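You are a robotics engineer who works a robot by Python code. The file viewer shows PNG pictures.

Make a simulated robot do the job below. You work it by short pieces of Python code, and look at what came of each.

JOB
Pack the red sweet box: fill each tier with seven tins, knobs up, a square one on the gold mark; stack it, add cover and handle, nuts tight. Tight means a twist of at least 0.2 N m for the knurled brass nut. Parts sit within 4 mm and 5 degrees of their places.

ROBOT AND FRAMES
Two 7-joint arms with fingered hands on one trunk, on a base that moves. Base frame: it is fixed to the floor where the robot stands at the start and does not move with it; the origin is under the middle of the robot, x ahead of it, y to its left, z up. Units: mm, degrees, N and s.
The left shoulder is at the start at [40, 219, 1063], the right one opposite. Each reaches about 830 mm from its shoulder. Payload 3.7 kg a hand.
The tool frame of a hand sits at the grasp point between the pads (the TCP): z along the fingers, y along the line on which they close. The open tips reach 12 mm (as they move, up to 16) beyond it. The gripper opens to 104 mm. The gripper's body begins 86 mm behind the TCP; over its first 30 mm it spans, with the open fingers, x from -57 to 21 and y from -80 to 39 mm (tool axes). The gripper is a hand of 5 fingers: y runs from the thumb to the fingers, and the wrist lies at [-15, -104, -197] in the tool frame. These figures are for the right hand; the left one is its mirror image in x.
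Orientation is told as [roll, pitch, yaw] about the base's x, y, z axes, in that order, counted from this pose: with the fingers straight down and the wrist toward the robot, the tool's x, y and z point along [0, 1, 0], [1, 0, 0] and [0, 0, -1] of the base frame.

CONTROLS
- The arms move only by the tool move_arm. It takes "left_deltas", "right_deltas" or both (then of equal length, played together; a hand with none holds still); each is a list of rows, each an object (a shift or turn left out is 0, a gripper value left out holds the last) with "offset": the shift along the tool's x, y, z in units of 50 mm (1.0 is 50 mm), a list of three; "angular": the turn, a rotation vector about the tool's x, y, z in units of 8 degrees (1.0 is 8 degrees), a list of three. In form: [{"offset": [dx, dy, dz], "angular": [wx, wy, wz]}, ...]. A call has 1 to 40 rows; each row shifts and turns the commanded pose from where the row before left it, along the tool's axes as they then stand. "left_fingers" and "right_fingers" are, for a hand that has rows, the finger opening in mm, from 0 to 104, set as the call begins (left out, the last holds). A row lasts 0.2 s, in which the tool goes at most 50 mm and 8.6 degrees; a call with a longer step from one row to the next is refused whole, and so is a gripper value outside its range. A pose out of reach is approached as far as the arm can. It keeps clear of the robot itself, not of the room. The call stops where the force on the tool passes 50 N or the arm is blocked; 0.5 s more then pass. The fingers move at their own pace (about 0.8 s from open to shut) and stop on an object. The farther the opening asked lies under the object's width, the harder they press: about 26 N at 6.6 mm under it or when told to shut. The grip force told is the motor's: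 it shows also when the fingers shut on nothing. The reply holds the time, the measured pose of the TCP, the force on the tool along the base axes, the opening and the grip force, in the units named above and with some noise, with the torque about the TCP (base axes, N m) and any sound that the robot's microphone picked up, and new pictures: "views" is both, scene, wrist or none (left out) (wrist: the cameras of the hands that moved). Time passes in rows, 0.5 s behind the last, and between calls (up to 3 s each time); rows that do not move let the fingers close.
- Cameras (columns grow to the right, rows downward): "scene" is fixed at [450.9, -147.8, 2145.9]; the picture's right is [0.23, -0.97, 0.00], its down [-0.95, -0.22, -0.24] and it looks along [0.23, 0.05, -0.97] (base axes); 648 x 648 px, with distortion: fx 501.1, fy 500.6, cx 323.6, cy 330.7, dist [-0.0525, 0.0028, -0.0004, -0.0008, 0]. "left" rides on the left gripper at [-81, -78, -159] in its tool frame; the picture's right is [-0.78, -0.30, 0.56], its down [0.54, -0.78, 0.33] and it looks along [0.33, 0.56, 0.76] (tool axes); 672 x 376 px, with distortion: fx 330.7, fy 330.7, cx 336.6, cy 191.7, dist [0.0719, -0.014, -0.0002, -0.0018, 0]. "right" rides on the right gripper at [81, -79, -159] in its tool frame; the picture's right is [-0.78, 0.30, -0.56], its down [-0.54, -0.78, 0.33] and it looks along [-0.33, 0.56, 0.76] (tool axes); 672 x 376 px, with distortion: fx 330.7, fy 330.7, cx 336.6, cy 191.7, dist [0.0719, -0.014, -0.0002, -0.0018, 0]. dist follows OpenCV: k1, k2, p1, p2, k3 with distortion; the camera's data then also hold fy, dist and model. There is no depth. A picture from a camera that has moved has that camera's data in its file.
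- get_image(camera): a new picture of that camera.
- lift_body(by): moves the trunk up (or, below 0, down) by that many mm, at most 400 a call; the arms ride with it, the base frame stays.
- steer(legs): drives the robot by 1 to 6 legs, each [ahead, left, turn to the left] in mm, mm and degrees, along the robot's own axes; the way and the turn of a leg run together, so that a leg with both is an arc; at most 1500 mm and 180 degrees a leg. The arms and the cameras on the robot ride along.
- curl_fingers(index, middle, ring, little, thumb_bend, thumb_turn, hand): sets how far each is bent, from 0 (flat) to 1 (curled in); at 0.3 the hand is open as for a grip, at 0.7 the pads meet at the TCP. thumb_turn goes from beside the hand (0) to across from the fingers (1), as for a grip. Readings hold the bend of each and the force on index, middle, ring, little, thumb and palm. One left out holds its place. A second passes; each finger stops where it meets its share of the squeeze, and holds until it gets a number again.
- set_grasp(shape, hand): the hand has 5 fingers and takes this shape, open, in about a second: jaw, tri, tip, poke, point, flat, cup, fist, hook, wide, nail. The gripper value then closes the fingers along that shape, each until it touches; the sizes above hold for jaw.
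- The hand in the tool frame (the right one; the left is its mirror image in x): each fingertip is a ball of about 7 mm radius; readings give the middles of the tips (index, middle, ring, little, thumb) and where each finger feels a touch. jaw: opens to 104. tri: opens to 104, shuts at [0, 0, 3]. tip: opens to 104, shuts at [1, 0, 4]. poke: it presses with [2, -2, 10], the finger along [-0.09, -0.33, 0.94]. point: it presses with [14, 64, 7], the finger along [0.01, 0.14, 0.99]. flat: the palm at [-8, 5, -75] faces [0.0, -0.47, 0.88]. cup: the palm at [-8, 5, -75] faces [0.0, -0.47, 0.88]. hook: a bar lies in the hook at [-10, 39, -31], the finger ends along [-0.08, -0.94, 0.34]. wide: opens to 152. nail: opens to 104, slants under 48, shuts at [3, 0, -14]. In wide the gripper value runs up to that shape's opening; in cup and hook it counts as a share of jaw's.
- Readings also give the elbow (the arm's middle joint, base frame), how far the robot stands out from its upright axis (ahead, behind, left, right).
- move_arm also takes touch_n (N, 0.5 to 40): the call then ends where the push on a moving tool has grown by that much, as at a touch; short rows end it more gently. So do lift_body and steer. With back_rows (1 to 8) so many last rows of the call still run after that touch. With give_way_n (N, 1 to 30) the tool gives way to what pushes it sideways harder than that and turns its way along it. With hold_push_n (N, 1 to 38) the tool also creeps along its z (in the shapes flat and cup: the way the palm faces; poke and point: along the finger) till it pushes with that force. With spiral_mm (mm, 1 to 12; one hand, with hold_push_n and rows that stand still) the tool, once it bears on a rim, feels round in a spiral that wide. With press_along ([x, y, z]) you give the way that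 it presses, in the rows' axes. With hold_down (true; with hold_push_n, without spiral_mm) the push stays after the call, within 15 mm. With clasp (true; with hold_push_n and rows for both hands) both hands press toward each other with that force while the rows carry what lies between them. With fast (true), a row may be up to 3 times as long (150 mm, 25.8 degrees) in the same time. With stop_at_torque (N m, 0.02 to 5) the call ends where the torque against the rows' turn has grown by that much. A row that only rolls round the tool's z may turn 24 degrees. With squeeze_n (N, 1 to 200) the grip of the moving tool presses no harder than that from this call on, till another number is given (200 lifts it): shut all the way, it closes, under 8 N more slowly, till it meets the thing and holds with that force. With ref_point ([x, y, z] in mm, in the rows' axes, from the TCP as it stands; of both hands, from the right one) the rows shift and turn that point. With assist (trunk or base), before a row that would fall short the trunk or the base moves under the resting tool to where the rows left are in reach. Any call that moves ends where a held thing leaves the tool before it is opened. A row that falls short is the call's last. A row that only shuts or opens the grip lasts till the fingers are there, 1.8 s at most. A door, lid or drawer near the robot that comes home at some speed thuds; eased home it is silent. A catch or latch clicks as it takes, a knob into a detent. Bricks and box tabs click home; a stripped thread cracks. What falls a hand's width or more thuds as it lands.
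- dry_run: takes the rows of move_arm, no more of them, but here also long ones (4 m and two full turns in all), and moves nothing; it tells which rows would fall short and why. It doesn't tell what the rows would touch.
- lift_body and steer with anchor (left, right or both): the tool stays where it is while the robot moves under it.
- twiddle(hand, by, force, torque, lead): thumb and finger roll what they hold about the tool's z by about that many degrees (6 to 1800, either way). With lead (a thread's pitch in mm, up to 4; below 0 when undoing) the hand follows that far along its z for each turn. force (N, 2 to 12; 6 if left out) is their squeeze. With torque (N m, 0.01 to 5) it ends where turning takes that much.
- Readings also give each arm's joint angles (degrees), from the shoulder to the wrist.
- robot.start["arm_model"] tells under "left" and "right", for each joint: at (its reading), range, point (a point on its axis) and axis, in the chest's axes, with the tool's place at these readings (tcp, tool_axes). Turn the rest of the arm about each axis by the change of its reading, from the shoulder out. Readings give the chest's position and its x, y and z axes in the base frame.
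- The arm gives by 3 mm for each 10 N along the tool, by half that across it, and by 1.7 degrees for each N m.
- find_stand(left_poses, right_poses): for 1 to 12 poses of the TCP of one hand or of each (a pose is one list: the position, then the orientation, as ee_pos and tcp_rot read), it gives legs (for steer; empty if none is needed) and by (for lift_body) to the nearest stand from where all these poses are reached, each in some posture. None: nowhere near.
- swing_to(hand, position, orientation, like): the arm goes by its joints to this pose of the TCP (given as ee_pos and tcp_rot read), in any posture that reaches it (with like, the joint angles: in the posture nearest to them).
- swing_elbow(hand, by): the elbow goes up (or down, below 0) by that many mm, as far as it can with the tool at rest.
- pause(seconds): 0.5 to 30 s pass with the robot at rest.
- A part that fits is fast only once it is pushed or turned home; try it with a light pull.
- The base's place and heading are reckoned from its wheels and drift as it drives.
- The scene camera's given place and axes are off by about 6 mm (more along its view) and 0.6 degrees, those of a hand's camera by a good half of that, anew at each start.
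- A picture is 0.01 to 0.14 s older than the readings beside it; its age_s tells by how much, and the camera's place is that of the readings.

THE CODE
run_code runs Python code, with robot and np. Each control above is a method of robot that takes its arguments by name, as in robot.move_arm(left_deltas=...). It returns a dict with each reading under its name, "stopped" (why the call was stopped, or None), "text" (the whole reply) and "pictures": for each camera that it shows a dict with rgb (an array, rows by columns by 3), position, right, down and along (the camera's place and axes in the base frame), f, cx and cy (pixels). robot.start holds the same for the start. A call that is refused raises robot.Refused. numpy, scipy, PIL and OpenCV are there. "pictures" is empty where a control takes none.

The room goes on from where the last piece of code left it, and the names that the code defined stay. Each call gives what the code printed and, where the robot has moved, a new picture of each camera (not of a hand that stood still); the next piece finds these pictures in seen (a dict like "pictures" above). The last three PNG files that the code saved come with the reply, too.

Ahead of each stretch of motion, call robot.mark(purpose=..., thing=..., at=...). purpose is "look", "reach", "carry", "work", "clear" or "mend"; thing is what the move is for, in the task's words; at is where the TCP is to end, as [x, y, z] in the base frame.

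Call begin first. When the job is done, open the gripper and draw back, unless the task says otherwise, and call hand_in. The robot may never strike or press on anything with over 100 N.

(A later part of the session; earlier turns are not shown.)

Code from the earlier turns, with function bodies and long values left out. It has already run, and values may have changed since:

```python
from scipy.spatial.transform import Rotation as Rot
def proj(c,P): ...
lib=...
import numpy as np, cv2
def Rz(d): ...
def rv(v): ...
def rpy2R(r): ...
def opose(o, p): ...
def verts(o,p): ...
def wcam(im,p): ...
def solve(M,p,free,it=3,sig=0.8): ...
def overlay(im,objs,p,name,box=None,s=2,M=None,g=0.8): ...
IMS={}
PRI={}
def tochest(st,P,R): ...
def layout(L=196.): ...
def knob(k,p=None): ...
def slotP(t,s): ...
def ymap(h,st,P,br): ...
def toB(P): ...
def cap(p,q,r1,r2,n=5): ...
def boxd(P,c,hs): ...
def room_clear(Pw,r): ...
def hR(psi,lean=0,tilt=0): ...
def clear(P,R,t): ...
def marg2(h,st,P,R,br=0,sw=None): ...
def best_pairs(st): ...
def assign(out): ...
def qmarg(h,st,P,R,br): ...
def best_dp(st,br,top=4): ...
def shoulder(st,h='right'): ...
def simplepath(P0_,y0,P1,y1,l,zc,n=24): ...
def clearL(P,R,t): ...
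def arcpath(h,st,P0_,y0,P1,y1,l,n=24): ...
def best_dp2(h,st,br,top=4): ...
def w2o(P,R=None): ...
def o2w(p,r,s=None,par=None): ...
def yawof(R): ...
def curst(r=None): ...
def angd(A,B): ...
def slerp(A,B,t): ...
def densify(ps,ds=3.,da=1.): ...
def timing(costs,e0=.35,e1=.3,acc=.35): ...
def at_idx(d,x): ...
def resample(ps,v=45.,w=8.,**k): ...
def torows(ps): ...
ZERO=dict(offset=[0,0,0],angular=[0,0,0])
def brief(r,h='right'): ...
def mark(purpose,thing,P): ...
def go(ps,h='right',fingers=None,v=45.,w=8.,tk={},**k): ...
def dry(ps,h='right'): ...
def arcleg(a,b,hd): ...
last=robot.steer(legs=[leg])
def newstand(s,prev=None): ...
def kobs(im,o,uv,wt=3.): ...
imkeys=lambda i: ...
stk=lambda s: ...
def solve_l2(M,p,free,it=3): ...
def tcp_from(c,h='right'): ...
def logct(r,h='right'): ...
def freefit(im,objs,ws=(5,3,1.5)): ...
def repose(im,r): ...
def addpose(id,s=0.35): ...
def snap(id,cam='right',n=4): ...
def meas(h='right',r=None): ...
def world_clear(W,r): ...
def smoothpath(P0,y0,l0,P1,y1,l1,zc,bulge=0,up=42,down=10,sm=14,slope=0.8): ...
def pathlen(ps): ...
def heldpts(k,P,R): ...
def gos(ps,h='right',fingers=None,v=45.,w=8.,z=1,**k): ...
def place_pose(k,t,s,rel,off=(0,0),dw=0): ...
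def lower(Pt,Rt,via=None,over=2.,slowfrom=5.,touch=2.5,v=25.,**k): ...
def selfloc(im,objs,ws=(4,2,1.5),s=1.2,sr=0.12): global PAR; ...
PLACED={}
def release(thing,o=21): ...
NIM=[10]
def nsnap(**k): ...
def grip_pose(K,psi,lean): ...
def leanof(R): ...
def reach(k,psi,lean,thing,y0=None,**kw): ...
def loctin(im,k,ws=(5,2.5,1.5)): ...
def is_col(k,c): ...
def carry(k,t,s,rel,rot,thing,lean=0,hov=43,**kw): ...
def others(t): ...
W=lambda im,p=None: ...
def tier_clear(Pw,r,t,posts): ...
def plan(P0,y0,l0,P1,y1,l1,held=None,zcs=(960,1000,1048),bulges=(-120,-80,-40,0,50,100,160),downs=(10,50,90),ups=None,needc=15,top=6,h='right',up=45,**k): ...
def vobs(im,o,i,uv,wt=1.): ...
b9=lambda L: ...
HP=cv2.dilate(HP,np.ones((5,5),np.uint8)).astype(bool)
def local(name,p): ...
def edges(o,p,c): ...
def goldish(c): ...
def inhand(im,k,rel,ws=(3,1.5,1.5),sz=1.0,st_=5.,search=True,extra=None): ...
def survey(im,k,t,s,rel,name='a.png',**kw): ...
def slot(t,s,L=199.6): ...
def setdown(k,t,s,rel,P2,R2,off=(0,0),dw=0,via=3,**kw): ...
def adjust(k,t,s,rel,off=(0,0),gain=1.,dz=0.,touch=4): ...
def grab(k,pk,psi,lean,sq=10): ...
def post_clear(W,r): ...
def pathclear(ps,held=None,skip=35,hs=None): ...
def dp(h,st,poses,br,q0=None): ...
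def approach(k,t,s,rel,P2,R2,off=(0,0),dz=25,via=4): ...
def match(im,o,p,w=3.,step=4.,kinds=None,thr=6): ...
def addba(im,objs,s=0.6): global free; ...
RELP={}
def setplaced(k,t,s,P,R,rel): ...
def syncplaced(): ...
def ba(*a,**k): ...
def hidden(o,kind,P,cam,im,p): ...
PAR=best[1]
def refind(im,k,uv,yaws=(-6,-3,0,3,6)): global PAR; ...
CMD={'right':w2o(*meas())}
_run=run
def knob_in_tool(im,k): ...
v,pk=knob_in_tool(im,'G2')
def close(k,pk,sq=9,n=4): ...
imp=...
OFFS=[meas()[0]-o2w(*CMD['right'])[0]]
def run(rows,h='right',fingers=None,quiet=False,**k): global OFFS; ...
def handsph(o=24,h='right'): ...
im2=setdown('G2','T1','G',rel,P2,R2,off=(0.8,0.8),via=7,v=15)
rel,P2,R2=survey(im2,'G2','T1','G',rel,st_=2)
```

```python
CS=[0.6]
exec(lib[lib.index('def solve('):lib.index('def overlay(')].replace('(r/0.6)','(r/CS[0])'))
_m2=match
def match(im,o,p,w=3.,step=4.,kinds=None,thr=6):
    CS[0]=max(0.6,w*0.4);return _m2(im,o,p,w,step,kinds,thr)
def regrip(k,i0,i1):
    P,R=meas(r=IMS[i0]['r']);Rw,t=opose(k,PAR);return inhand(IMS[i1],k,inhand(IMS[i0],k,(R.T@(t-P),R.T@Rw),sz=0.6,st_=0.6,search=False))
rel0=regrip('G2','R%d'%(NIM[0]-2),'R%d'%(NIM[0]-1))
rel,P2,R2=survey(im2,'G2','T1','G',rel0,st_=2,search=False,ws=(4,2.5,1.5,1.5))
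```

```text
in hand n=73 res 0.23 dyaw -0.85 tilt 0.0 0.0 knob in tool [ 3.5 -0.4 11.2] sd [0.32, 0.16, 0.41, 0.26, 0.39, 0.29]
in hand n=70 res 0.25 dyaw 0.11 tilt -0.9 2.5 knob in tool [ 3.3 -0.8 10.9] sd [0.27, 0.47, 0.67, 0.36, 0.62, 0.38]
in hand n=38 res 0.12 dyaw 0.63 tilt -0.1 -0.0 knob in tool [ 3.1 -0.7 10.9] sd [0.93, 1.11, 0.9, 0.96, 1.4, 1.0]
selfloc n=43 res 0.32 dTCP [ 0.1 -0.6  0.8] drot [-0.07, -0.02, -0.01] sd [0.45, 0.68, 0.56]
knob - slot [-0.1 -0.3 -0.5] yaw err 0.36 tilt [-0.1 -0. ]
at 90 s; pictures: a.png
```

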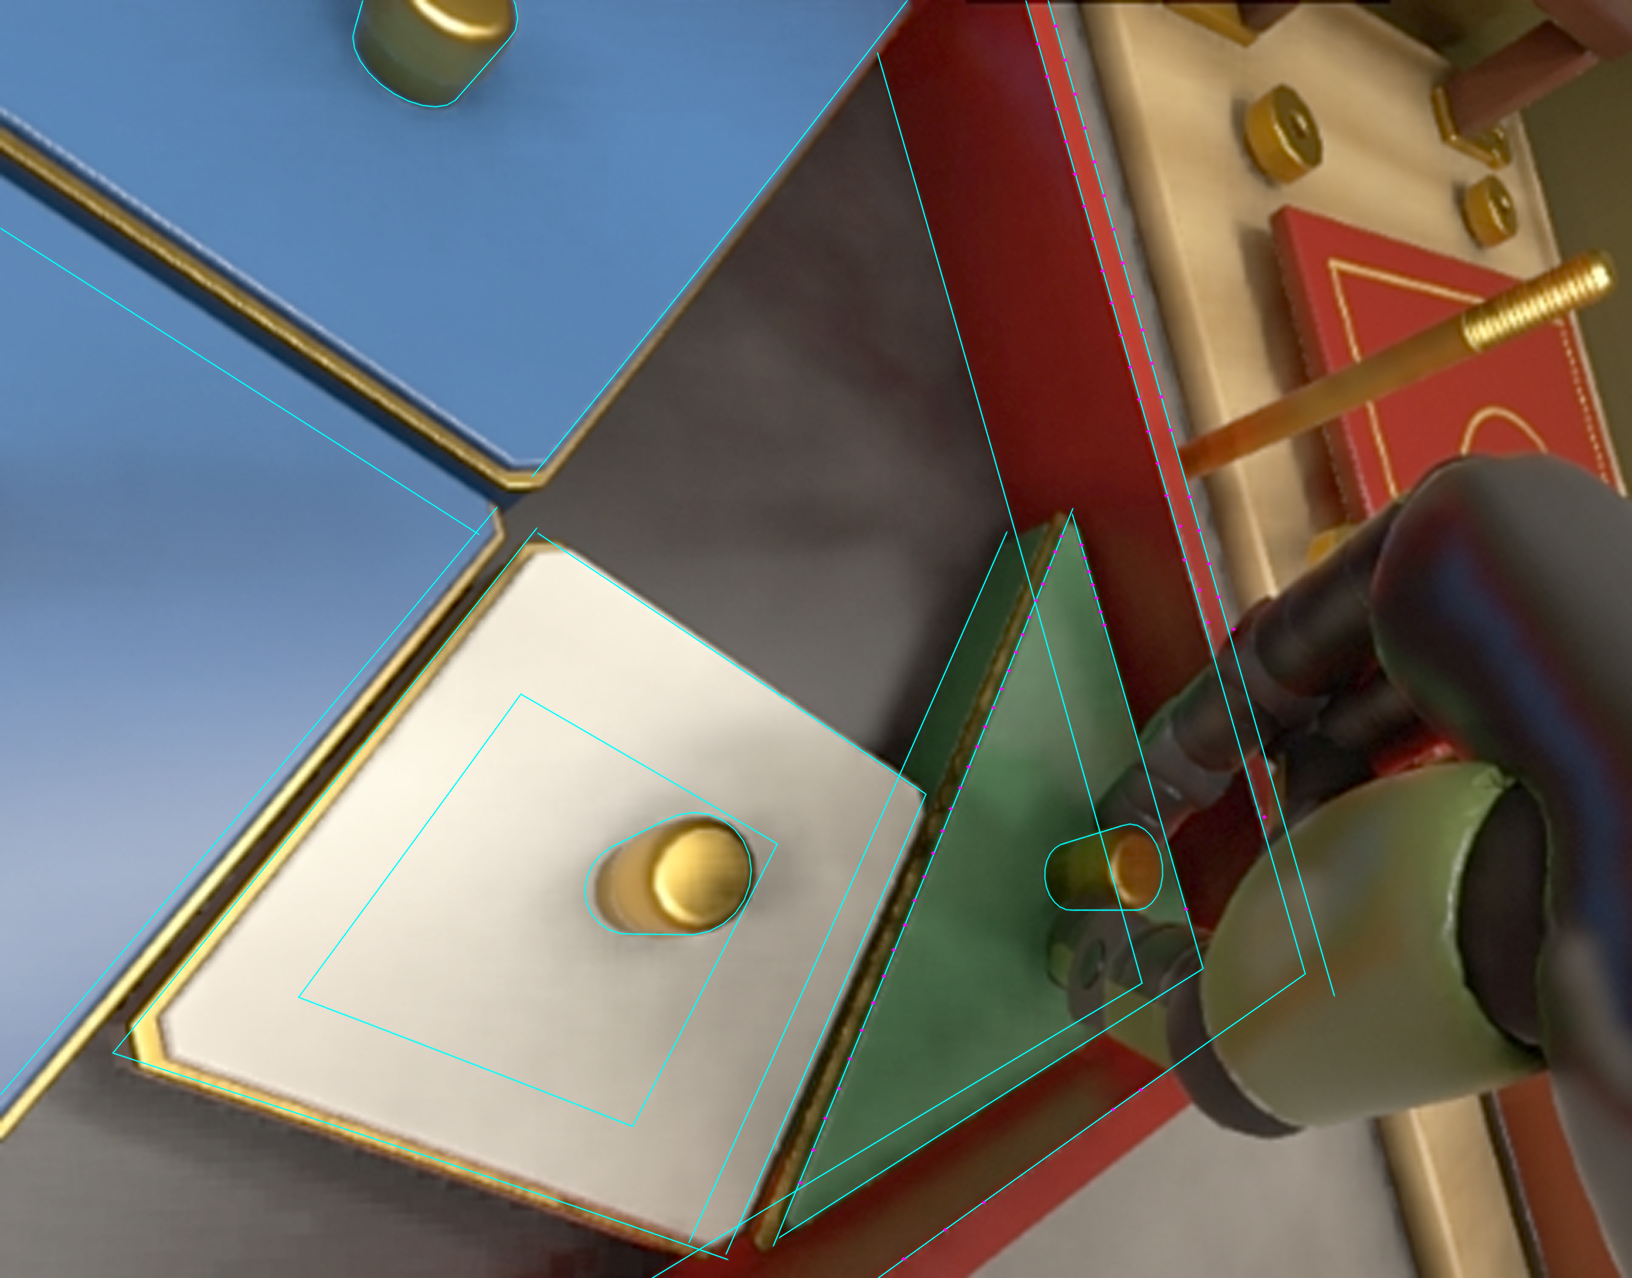

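```python
G0=np.array([0.2,-1.2,0]);GZ=12.7
def transient():
    if len(OFFS)<2: return np.zeros(3)
    d=OFFS[-1]-np.median(OFFS[-4:-1],axis=0);return np.sign(d)*np.maximum(np.abs(d)-0.5,0)
def descend(k,pk,psi,lean):
    for f in 'abw': PAR[k+'.'+f]=pk[k+'.'+f]
    Pg,Rg=grip_pose(knob(k),psi,lean);P,R=meas()
    ps=resample([(P,R),(Pg+[0,0,16],Rg),(Pg,Rg)],14,3,e0=.5,e1=.2,acc=.4)
    run(torows(ps),quiet=True);print('at knob err',meas()[0]-Pg,last['right_force'])
    im=nsnap();im['notbot']=True;v,pk=knob_in_tool(im,k)
    P,R=meas();h=(P+R@[0,0,3.2])[2]-knob(k,pk)[2];e=np.array([v[0]-G0[0],v[1]-G0[1],0]);dz=GZ-3.2-h
    if abs(e[0])>1.0 or abs(e[1])>2.0 or abs(dz)>1.6:
        d=R@e;d[2]=dz;print('nudge',d);run(torows([(P,R),(P+d*0.7,R),(P+d,R)]),quiet=True)
        im=nsnap();im['notbot']=True;v,pk=knob_in_tool(im,k)
    return v,pk
def fetch(k,psi,lean,thing,sq=9,**kw):
    imh=reach(k,psi,lean,thing,**kw)
    if imh is None: return None
    pk=loctin(imh,k);fetch.imh=imh
    if np.linalg.norm(knob(k,pk)-knob(k))>4: return None
    v,pk=descend(k,pk,psi,lean);fetch.pk=pk
    if abs(v[0]-G0[0])>1.3 or abs(v[1]-G0[1])>2.5: print('off centre');return None
    return close(k,pk,sq)
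setplaced('G2','T1','G',P2,R2,rel)
release('green tin',17)
rel=fetch('Y2',90,0,'small yellow tin',sq=8)
```

```text
meas-cmd [0.3 0.3 0.7] [ 0.   0.  -0.1]
open 15.8 [1.1, 1.0, 0.4]
plan z,bulge,up,down,clear,margin,len (1000, 100, 30, 10, 32, 19, 823) 19 ok
R t=97.7 stop= None P [601.7 164.6 930.9] yaw 90.3 z-axis [-0.1  0.1] F [0.3, -1.4, 0.5] M [-0.03, -0.03, 0.0] open 25.7 grip 0.0 q [ 92  42 -99 122  71 -48  27] elb [ 697. -222. 1164.]
   meas-cmd [0.6 1.  1.6] [0.1 0.1 0.2]
 err [-0.8  0.3  0.9]
tin Y2 n=96 res 0.22 moved [ 1.7 -1.3  0. ] yaw 0.80 [0.09, 0.19, 0.24]
   meas-cmd [-0.5 -0.3  1.1] [0.1 0.4 0.1]
at knob err [-1.1 -1.4 -0.5] [0.8, -0.2, 0.2]
knob in tool [-0.1  0.7  3.2] tips above lid 9.0 n 43 res 0.44 tips [-0.3, 19.9, 3.4] [0.2, -20.8, 3.9]
R t=101.2 stop= None P [603.2 161.6 899.7] yaw 89.8 z-axis [-0.3  0. ] F [-0.6, -0.3, -0.7] M [0.05, 0.0, 0.02] open 9.4 grip 7.8 q [  87   42 -100  121   66  -46   28] elb [ 696. -222. 1147.]
   meas-cmd [-0.5 -0.3  1.3] [0.1 0.4 0.1]
touch [[0.5, 6.9, 3.4], None, None, None, [1.5, -7.1, 3.3]] [1.5, 11.3, 4.1] [-0.3, -11.5, 3.7] [7.7, 0.0, 0.0, 0.1, 7.7, 0.0]
in hand n=49 res 0.18 dyaw 0.78 tilt 0.5 -0.2 knob in tool [ 0.7 -2.1 12. ] sd [0.2, 0.21, 0.48, 0.24, 0.48, 0.59]
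at 101 s; pictures: scene, right, a.png, b.png
```

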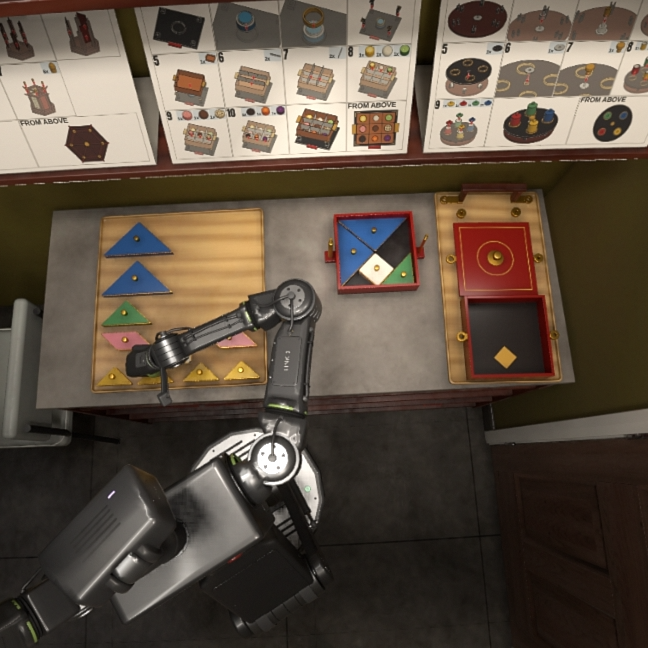

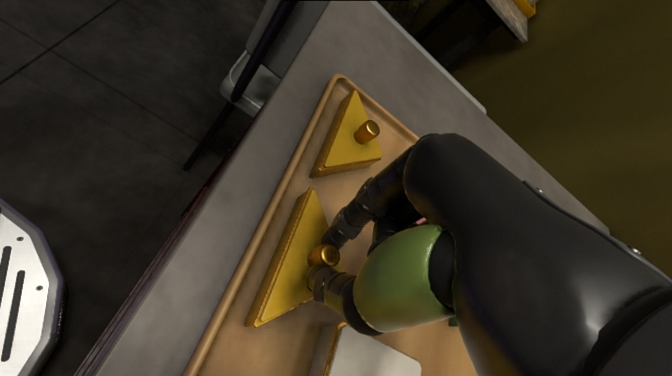

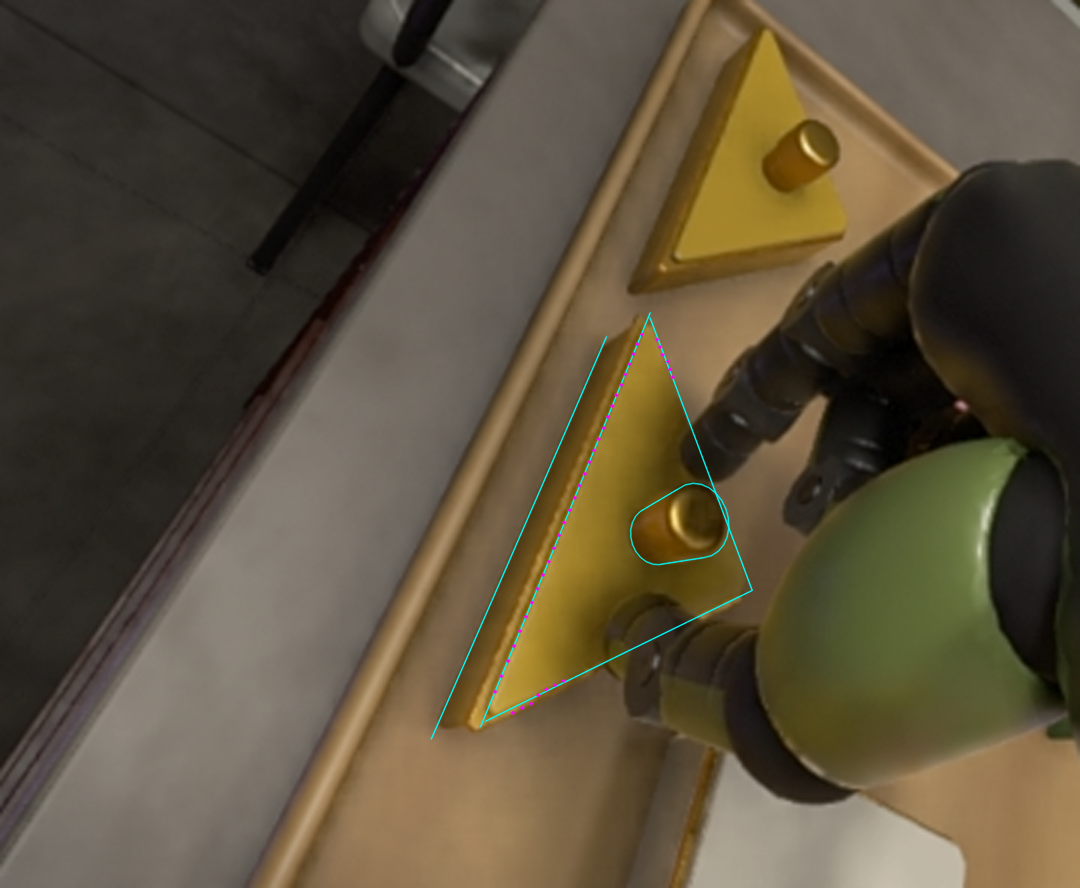

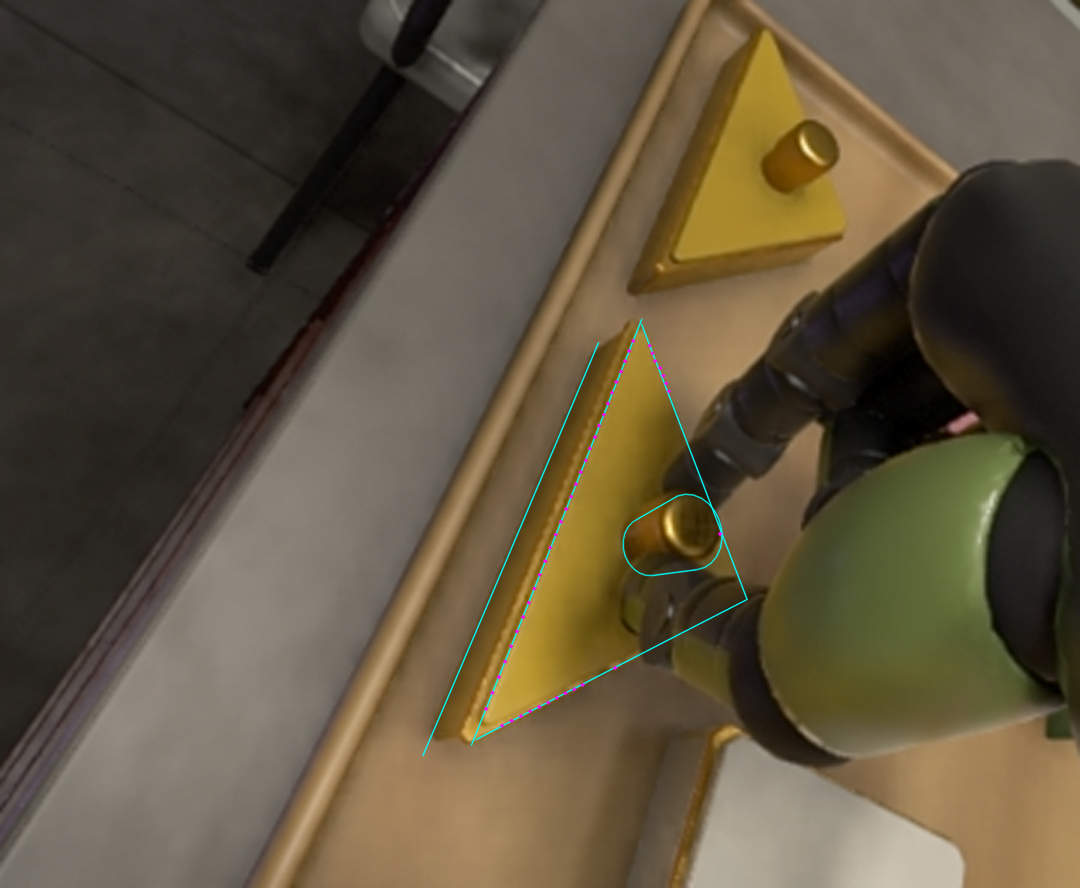

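```python
imp=carry('Y2','T1','Ynear',rel,0,'small yellow tin to the near left place of the lower tier',needc=20,ups=(45,),hov=42)
if imp: imp['notbot']=True;rel,P2,R2=survey(imp,'Y2','T1','Ynear',rel,st_=2,search=False)
```

```text
plan z,bulge,up,down,clear,margin,len (1000, 50, 45, 10, 46, 21, 678) 16 ok
R t=106.0 stop= None P [ 835.5 -373.1  952.5] yaw 88.7 z-axis [0.4 0.1] F [0.0, -0.2, -0.6] M [0.03, 0.04, -0.03] open 9.4 grip 8.2 q [ 84  91 -86  58 128 -89 -93] elb [ 556. -440. 1161.]
   meas-cmd [ 0.6 -0.3  0.5] [ 0.2 -0.   0.2]
 err [ 0.1 -0.2  1.7] [7.6, 0.1, 0.0, 0.0, 7.6, 0.0] [[1.0, 6.9, 3.9], None, None, None, [1.9, -7.4, 2.6]]
in hand n=74 res 0.24 dyaw -0.47 tilt -2.1 -1.6 knob in tool [ 0.2 -1.  12.7] sd [0.35, 0.29, 0.8, 0.32, 0.77, 0.63]
selfloc n=25 res 0.51 dTCP [-1.9  0.4 -0.3] drot [0.03, 0.13, 0.03] sd [0.45, 0.75, 0.75]
knob - slot [-1.3  1.3 48.7] yaw err -0.33 tilt [-2.1 -1.4]
at 106 s; pictures: scene, right, a.png
```

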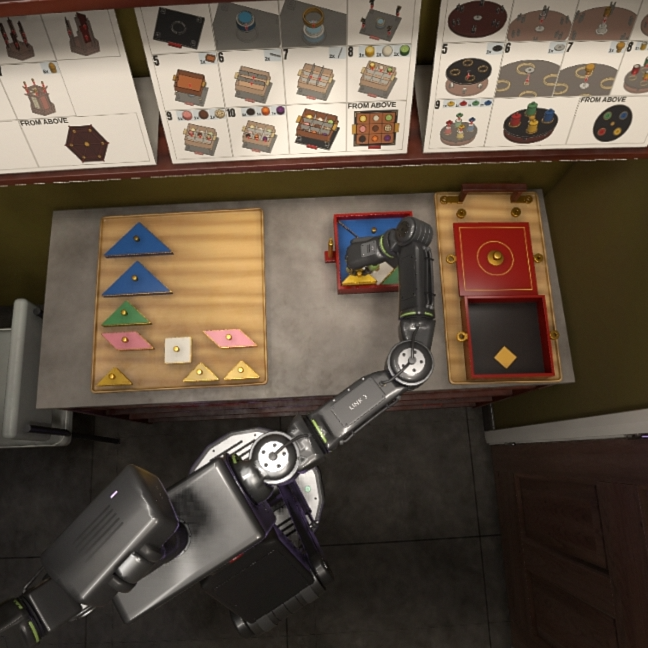

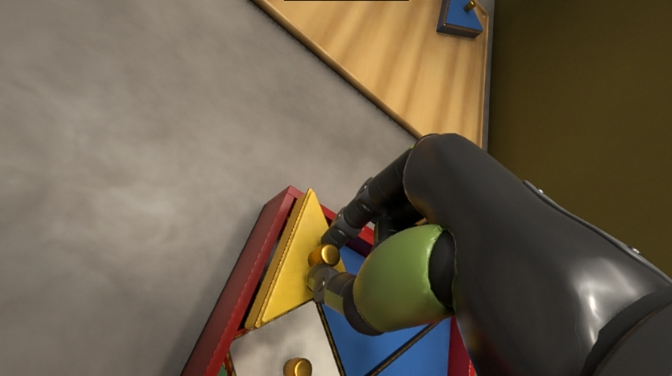

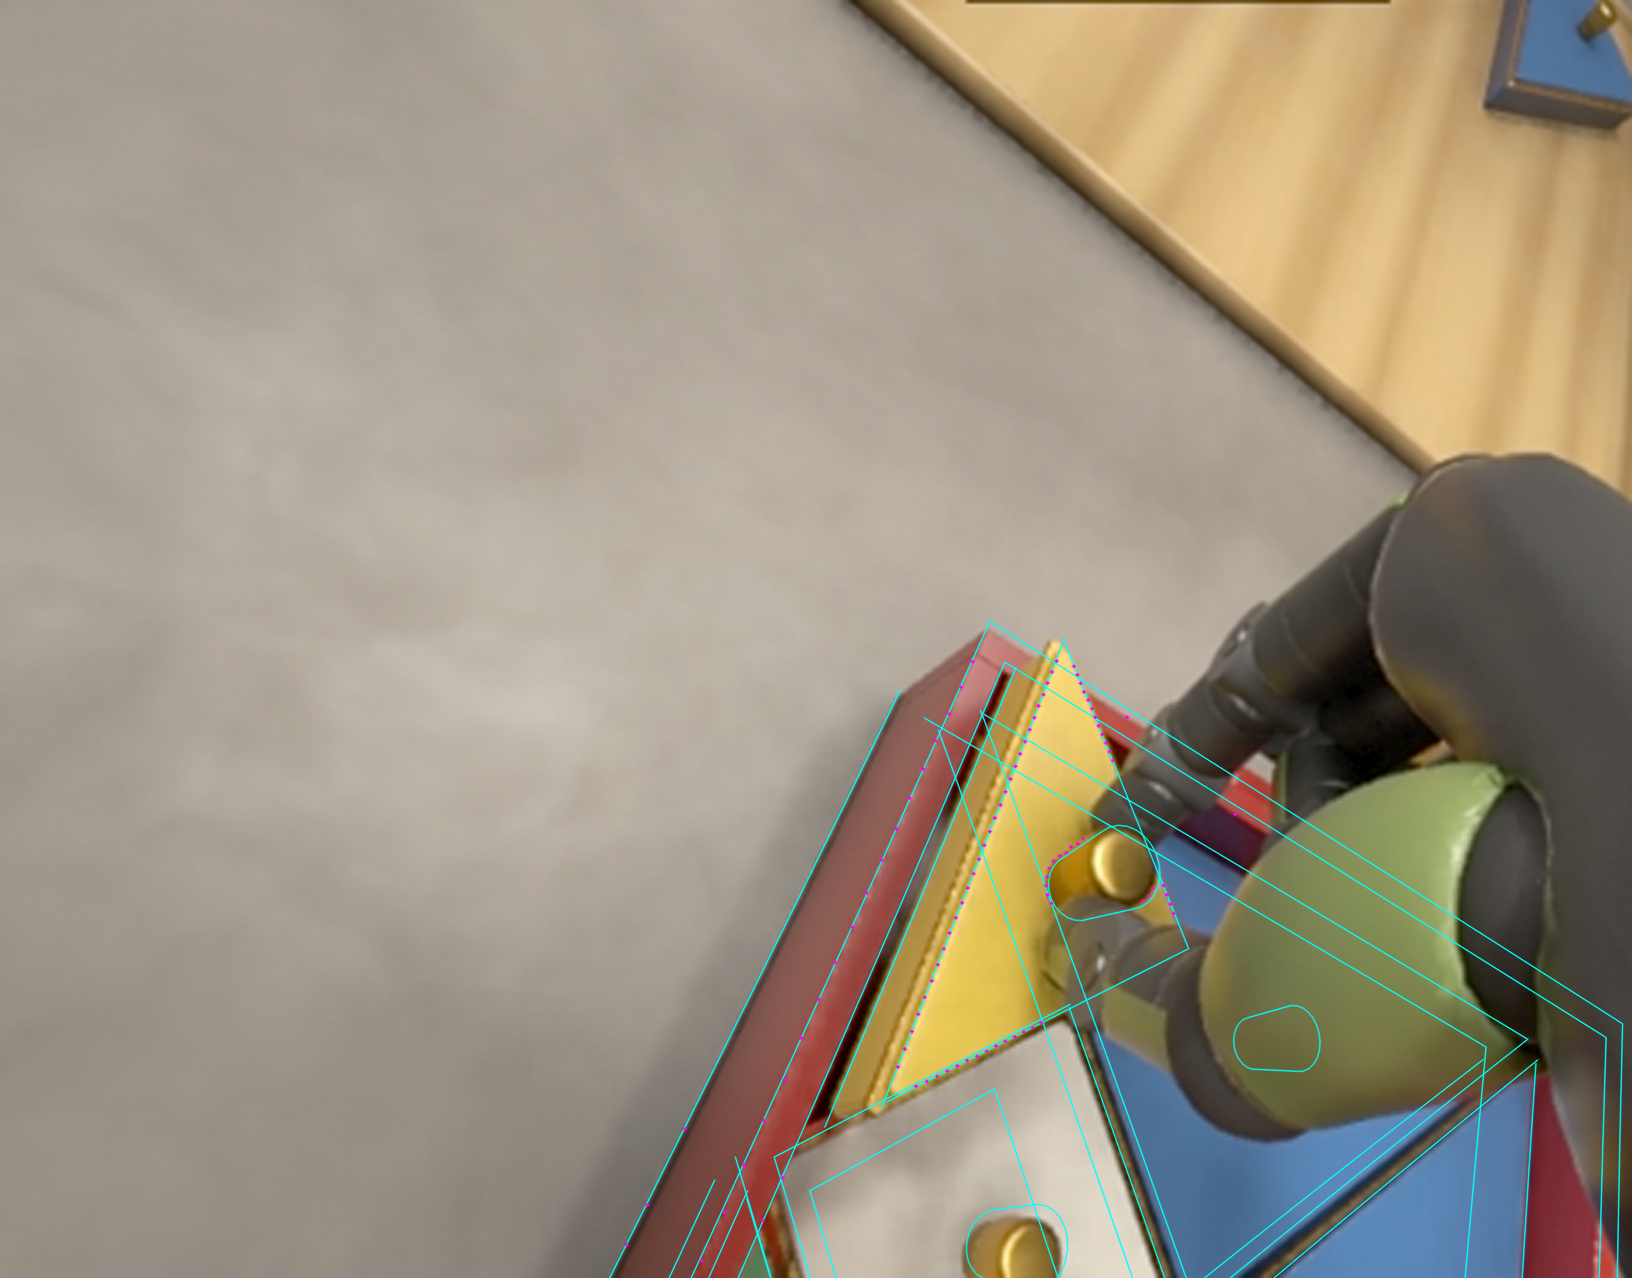

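```python
def fitplaced(t,ims,ws=(4,2,1.5),s=0.7):
    "fit the placed tins and the pictures' own poses against the tier"
    global PAR
    objs=others(t);ks=[o+f for o in objs for f in('.a','.b','.w')];p=dict(PAR);old=dict(PRI)
    for o in objs: PRI.update({o+'.a':(PAR[o+'.a'],1.),o+'.b':(PAR[o+'.b'],1.),o+'.w':(PAR[o+'.w'],1.)})
    for im in ims:
        if im['cam']!='scene':
            ks+=imkeys(im['id'])
            for f in 'xyz': PRI[im['id']+'.'+f]=(0,s)
    for w in ws:
        M_=[(im,o,match(im,o,p,w=w if im['cam']!='scene' else 1.2)) for im in ims for o in objs+[t]];p,sd_,r=solve(M_,p,ks,it=2)
    PRI.clear();PRI.update(old);Rt,ct=opose(t,p)
    for (tt,s_),o in PLACED.items():
        if tt!=t: continue
        l=Rt.T@(np.array([p[o+'.a'],p[o+'.b'],0])-ct);RELP[o]=(t,l[0],l[1],p[o+'.w']-p[t+'.w'])
        Ks,ws_=slot(t,s_);per={'W':90,'P':180}.get(s_,360)
        print('  ',s_,(knob(o,p)-Ks)[:2],'yaw %.2f'%((p[o+'.w']-ws_+per/2)%per-per/2),'sd %.2f %.2f %.2f'%tuple(sd_[o+f] for f in('.a','.b','.w')))
    syncplaced();print('   res',np.std(r).round(2),len(r),{im['id']:np.round([p[k] for k in imkeys(im['id'])[:3]],1).tolist() for im in ims if im['cam']!='scene'});return p,M_
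def survey(im,k,t,s,rel,name='a.png',box=(0,0,480,376),sc=3.4,**kw):
    rel=inhand(im,k,rel,**kw);ph=inhand.p;Mh=inhand.M
    uv=proj(wcam(im,ph),verts(k+'_h',ph));m=np.zeros((376,672),np.uint8);cv2.fillConvexPoly(m,cv2.convexHull(np.clip(uv,-2000,2000).astype(np.int32)),1)
    im['mask']=HP|cv2.dilate(m,np.ones((9,9),np.uint8)).astype(bool)
    im['kinds']=('rimo_n','rimo_f','rimi_n','rimi_f','bot')+(('floor',) if len(others(t))<2 else ())
    P2,R2=selfloc(im,[t]+others(t),s=1.0,ws=(5,3,1.5));p=dict(selfloc.p);Ms=selfloc.M
    c=P2+R2@rel[0];Rw=R2@rel[1];w=np.degrees(np.arctan2(Rw[1,0],Rw[0,0]));v=np.degrees(Rot.from_matrix(Rw@Rz(w).T).as_rotvec());o=k+'_h'
    p.update({o+'.a':c[0],o+'.b':c[1],o+'.z':c[2],o+'.w':w,o+'.rx':v[0],o+'.ry':v[1]})
    Ks,ws=slot(t,s);per={'W':90,'P':180}.get(s,360);e=c+Rw@[PAR['ko'+k[0]],0,0]-Ks;ew=(w-ws+per/2)%per-per/2
    print('knob - slot',e,'yaw err %.2f'%ew,'tilt',v[:2]);survey.e=(e,ew,v);survey.p=p
    overlay(im,[t,o]+others(t),p,name,box,sc,Ms+Mh,g=0.65)
    return rel,P2,R2
print([(k,meas(r=v['r'])[0].round()) for k,v in IMS.items() if k[0]=='R' and len(k)>2 and int(k[1:])>19])
Gim=[v for k,v in IMS.items() if k[0]=='R' and len(k)>2 and np.linalg.norm(meas(r=v['r'])[0][:2]-[843,-496])<6]
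hold=PLACED.pop(('T1','G'));fitplaced('T1',Gim+[IMS['R20']]);PLACED['T1','G']=hold
rel,P2,R2=survey(imp,'Y2','T1','Ynear',rel,st_=2,search=False,box=(160,160,480,376),sc=5)
```

```text
[('R20', array([ 916., -368.,  905.])), ('R21', array([771., -34., 929.])), ('R22', array([773., -32., 903.])), ('R23', array([752., -52., 899.])), ('R24', array([752., -52., 899.])), ('R25', array([ 842., -496.,  954.])), ('R26', array([ 844., -496.,  901.])), ('R27', array([602., 165., 931.])), ('R28', array([603., 162., 900.])), ('R29', array([603., 162., 900.])), ('R30', array([ 836., -373.,  952.]))]
   W [0.6 0.3] yaw -0.48 sd 0.18 0.18 0.12
   Bfar [1.7 0.2] yaw -0.09 sd 0.20 0.18 0.10
   Bleft [0.7 0.3] yaw -0.20 sd 0.22 0.19 0.16
   res 0.36 617 {'R25': [-0.7, 0.2, 0.7], 'R26': [0.5, 0.5, 1.9], 'R20': [-0.0, 0.6, -0.4]}
in hand n=74 res 0.23 dyaw -0.01 tilt -2.0 -1.8 knob in tool [ 0.  -0.9 13. ] sd [0.35, 0.29, 0.8, 0.32, 0.77, 0.64]
selfloc n=115 res 0.53 dTCP [-2.4  1.5  0.7] drot [0.07, 0.07, 0.07] sd [0.37, 0.48, 0.51]
knob - slot [-1.6  2.4 49.4] yaw err -0.27 tilt [-1.9 -1.7]
at 106 s; pictures: a.png
```

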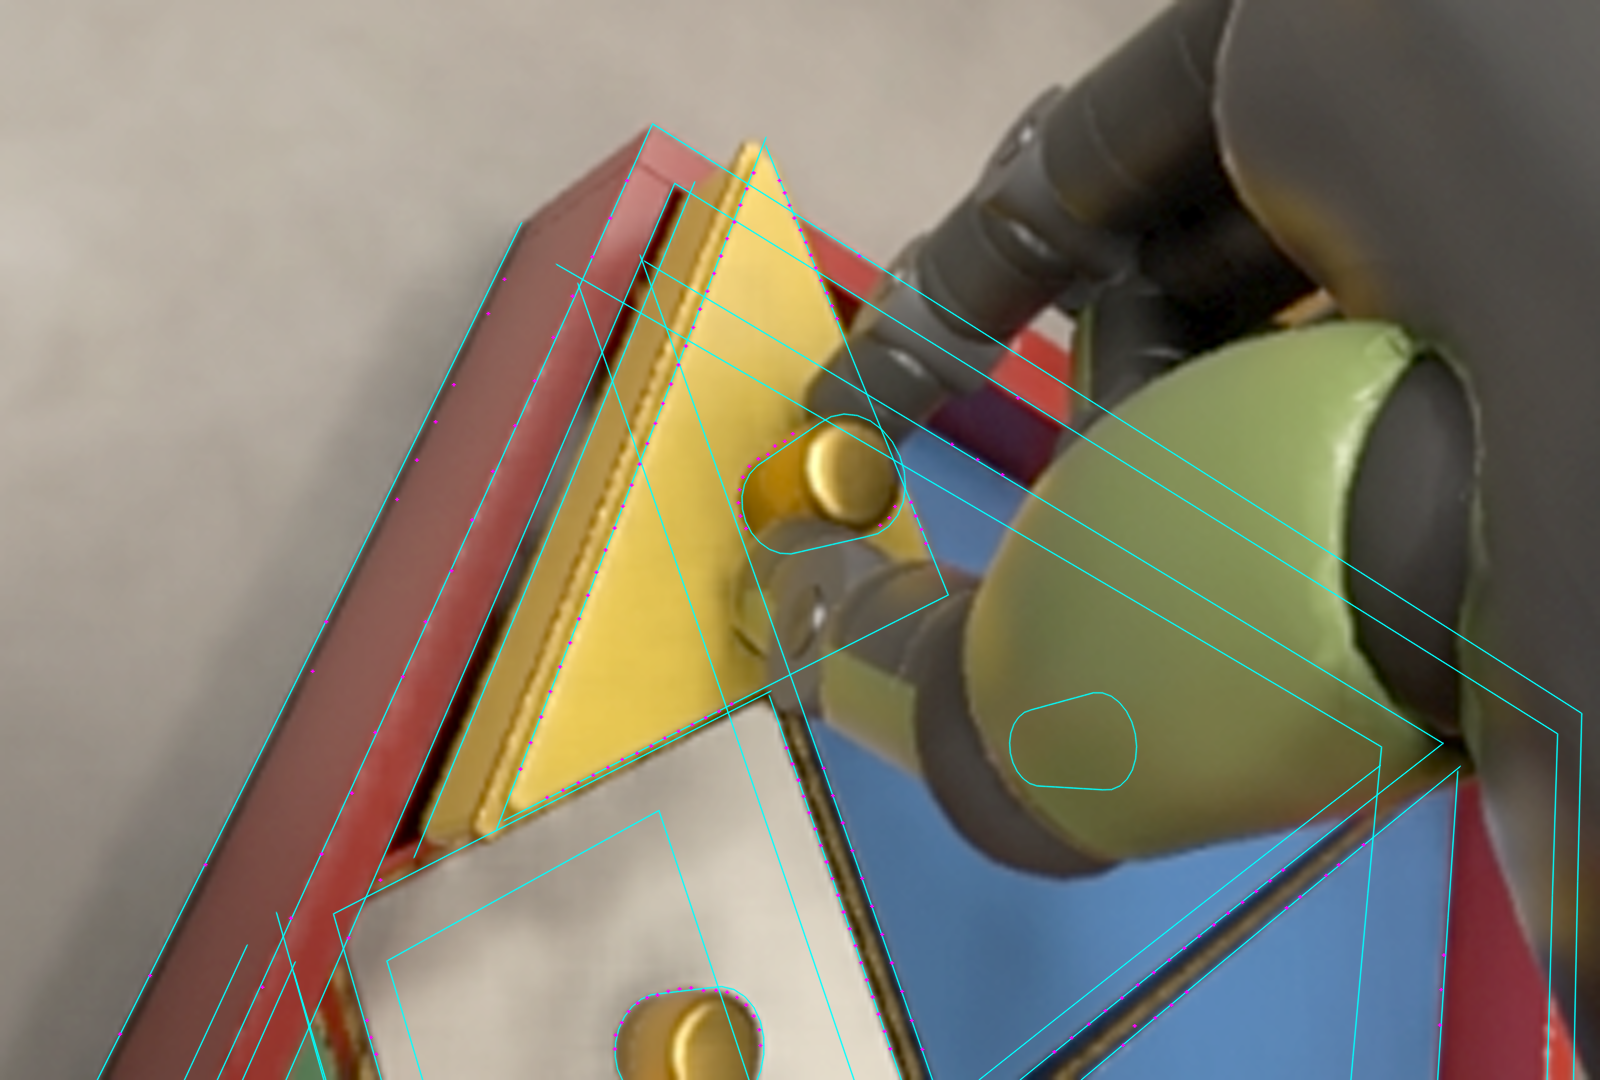

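```python
im2=setdown('Y2','T1','Ynear',rel,P2,R2,off=(0.9,0.3),via=10,v=15);im2['notbot']=True
rel,P2,R2=survey(im2,'Y2','T1','Ynear',rel,st_=1.5,search=False,box=(160,120,480,376),sc=5)
```

```text
to [  2.9  -2.6 -49.4] turn 2.6 hand clear 15.7
R t=109.1 stop= None P [ 837.  -374.1  902.9] yaw 88.6 z-axis [-1.5  1.6] F [-0.4, 1.5, 0.3] M [-0.03, -0.02, 0.01] open 8.7 grip 8.3 q [  76   87  -91   51  137  -86 -101] elb [ 573. -428. 1151.]
   meas-cmd [-0.8  1.5  2.3] [-0.2  0.1 -0.2]
 at [-1.4  1.6 -0.2] [7.5, 0.0, 0.0, 0.0, 7.4, 0.1]
in hand n=36 res 0.48 dyaw 3.33 tilt 2.3 1.6 knob in tool [ 0.7 -1.3 12.3] sd [0.46, 0.46, 0.86, 0.61, 1.01, 0.9]
selfloc n=76 res 0.63 dTCP [-2.8  1.4  1. ] drot [0.03, 0.08, 0.04] sd [0.33, 0.41, 0.46]
knob - slot [-1.6  1.4  0.8] yaw err 2.96 tilt [2.3 1.7]
at 109 s; pictures: scene, right, a.png
```

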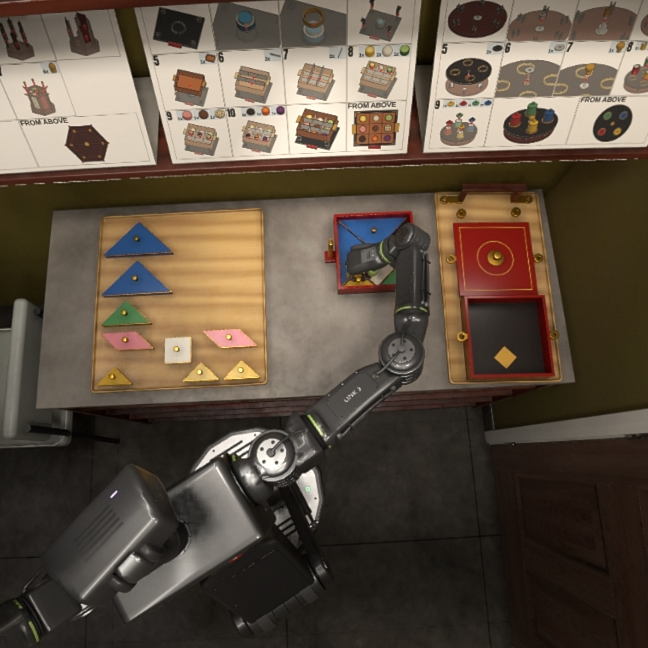

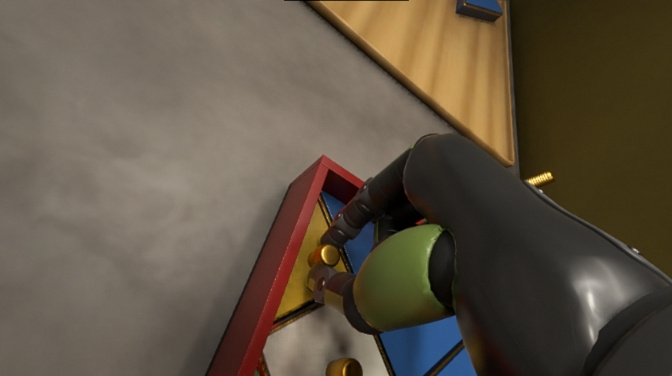

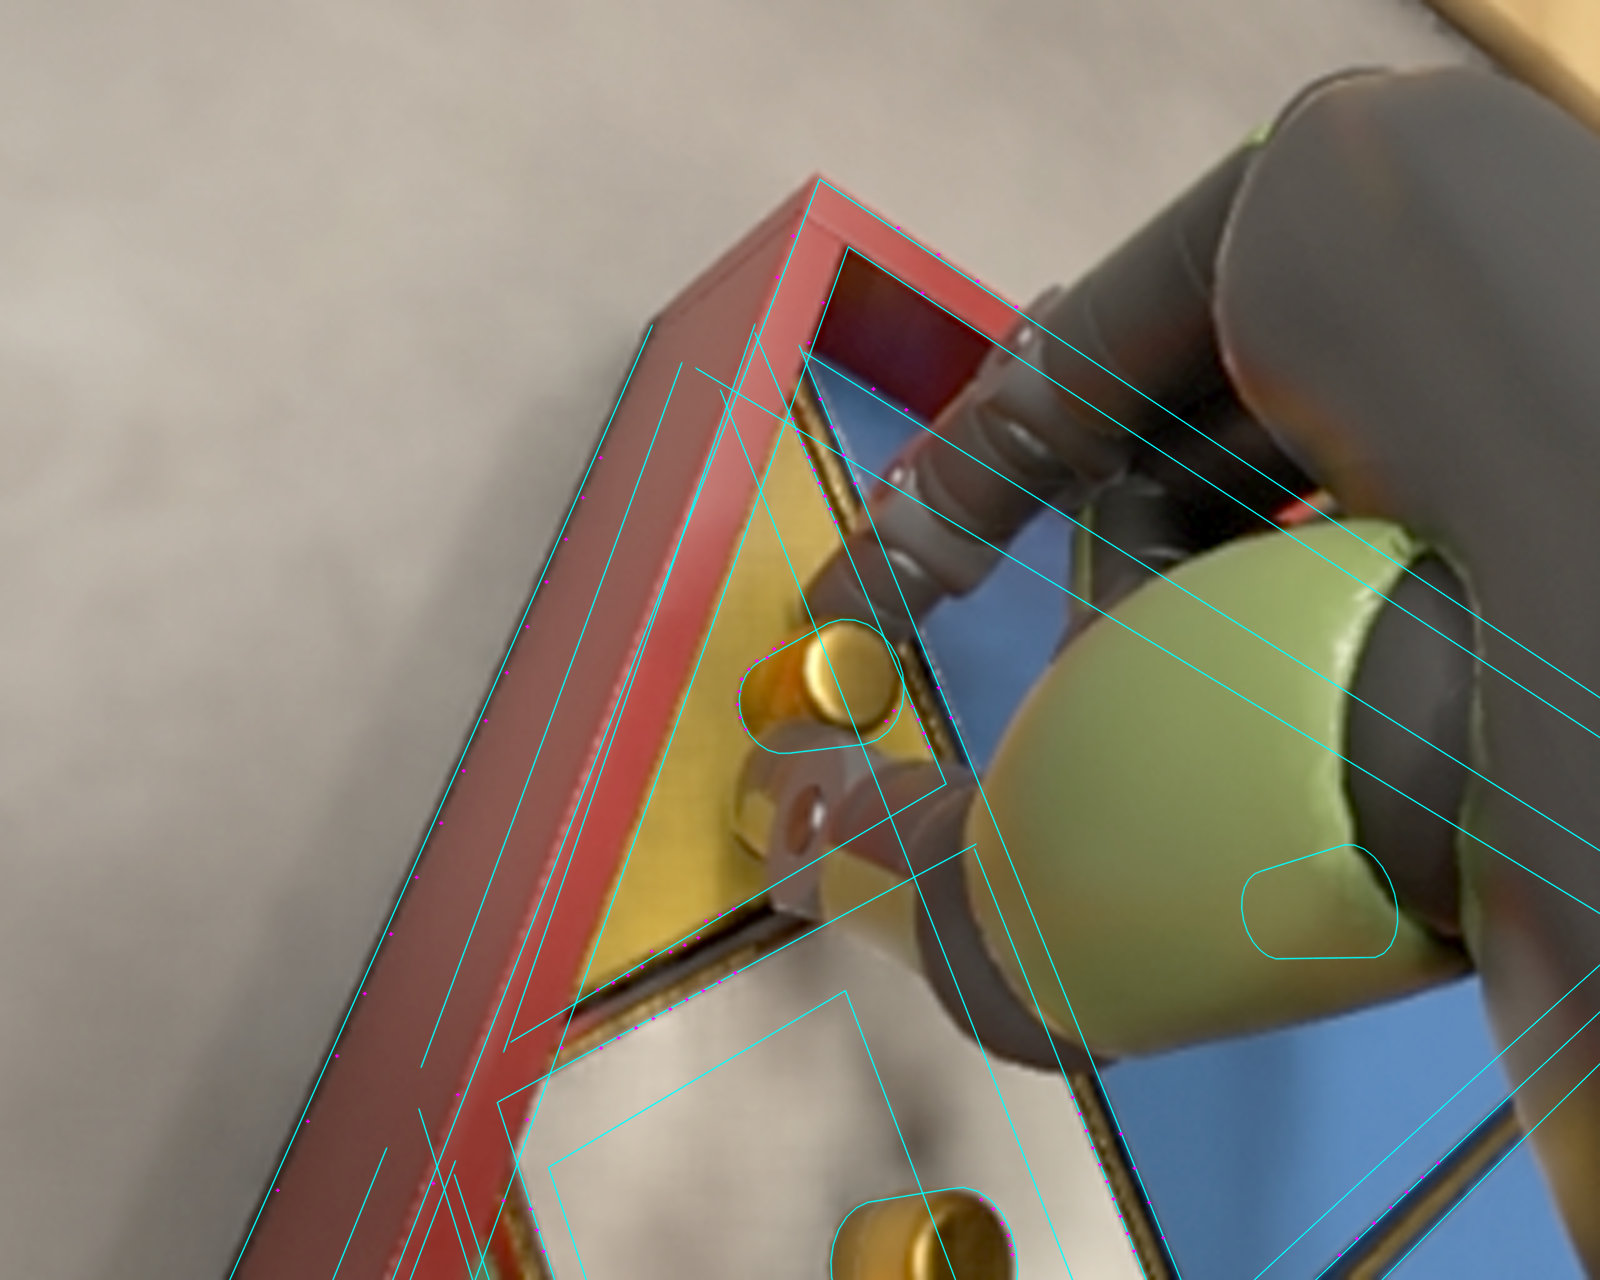

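```python
setplaced('Y2','T1','Ynear',P2,R2,rel);RELP['Y2_p']=RELP['Y2_p'][:3]+(1.5,);syncplaced()
for l in(-15,-20,-25): print(l,[(y,round(clear(grip_pose(slot('T1','P')[0],y,l)[0],hR(y,l),'T1'))) for y in(-20,-10,0,10,20)])
release('small yellow tin',17)
calib=[imp,im2]
rel=fetch('P2',90,-20,'pink tin',sq=9)
```

```text
-15 [(-20, 7), (-10, 11), (0, 13), (10, 15), (20, 12)]
-20 [(-20, 11), (-10, 14), (0, 17), (10, 15), (20, 13)]
-25 [(-20, 12), (-10, 15), (0, 18), (10, 15), (20, 13)]
   meas-cmd [-0.7  1.   1.9] [-0.2  0.1 -0.2]
open 16.7 [-0.9, -0.4, 0.1]
plan z,bulge,up,down,clear,margin,len (960, 0, 30, 10, 33, -500, 424) 10 ok
R t=113.7 stop= None P [691.6 -28.6 930.7] yaw 90.1 z-axis [19.5  0.2] F [0.6, -0.2, -0.5] M [-0.01, 0.02, 0.01] open 24.8 grip 0.1 q [ 72  85 -81 137  67 -46  -7] elb [ 581. -420. 1150.]
   meas-cmd [-0.3  1.8  1.9] [-0.   0.2 -0.1]
 err [-0.9  0.2  0.8]
tin P2 n=150 res 0.24 moved [-0.4 -1.   0. ] yaw 0.77 [0.1, 0.13, 0.11]
   meas-cmd [-1.   0.6  1.4] [ 0.2  0.3 -0. ]
at knob err [-0.6 -1.2 -0.5] [-1.3, -0.6, -0.1]
knob in tool [ 0.7 -1.1  2.9] tips above lid 9.1 n 55 res 0.33 tips [0.2, 19.6, 3.7] [-0.2, -20.3, 3.1]
R t=116.7 stop= None P [691.7 -31.  898.6] yaw 90.0 z-axis [19.5  0.2] F [-0.1, -0.8, 0.3] M [0.03, -0.04, -0.01] open 10.2 grip 8.7 q [ 69  84 -86 136  59 -41  -5] elb [ 580. -418. 1148.]
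   meas-cmd [-0.8  0.6  0.6] [ 0.2  0.3 -0. ]
touch [[1.6, 6.4, 4.1], None, None, None, [1.9, -8.4, 0.5]] [1.3, 9.6, 4.6] [-0.3, -12.7, 3.4] [9.0, 0.1, 0.0, 0.0, 8.4, 0.0]
in hand n=81 res 0.25 dyaw 1.23 tilt -0.5 -0.7 knob in tool [ 4.3 -1.5 11.6] sd [0.35, 0.2, 0.36, 0.25, 0.38, 0.46]
at 117 s; pictures: scene, right, a.png, b.png
```

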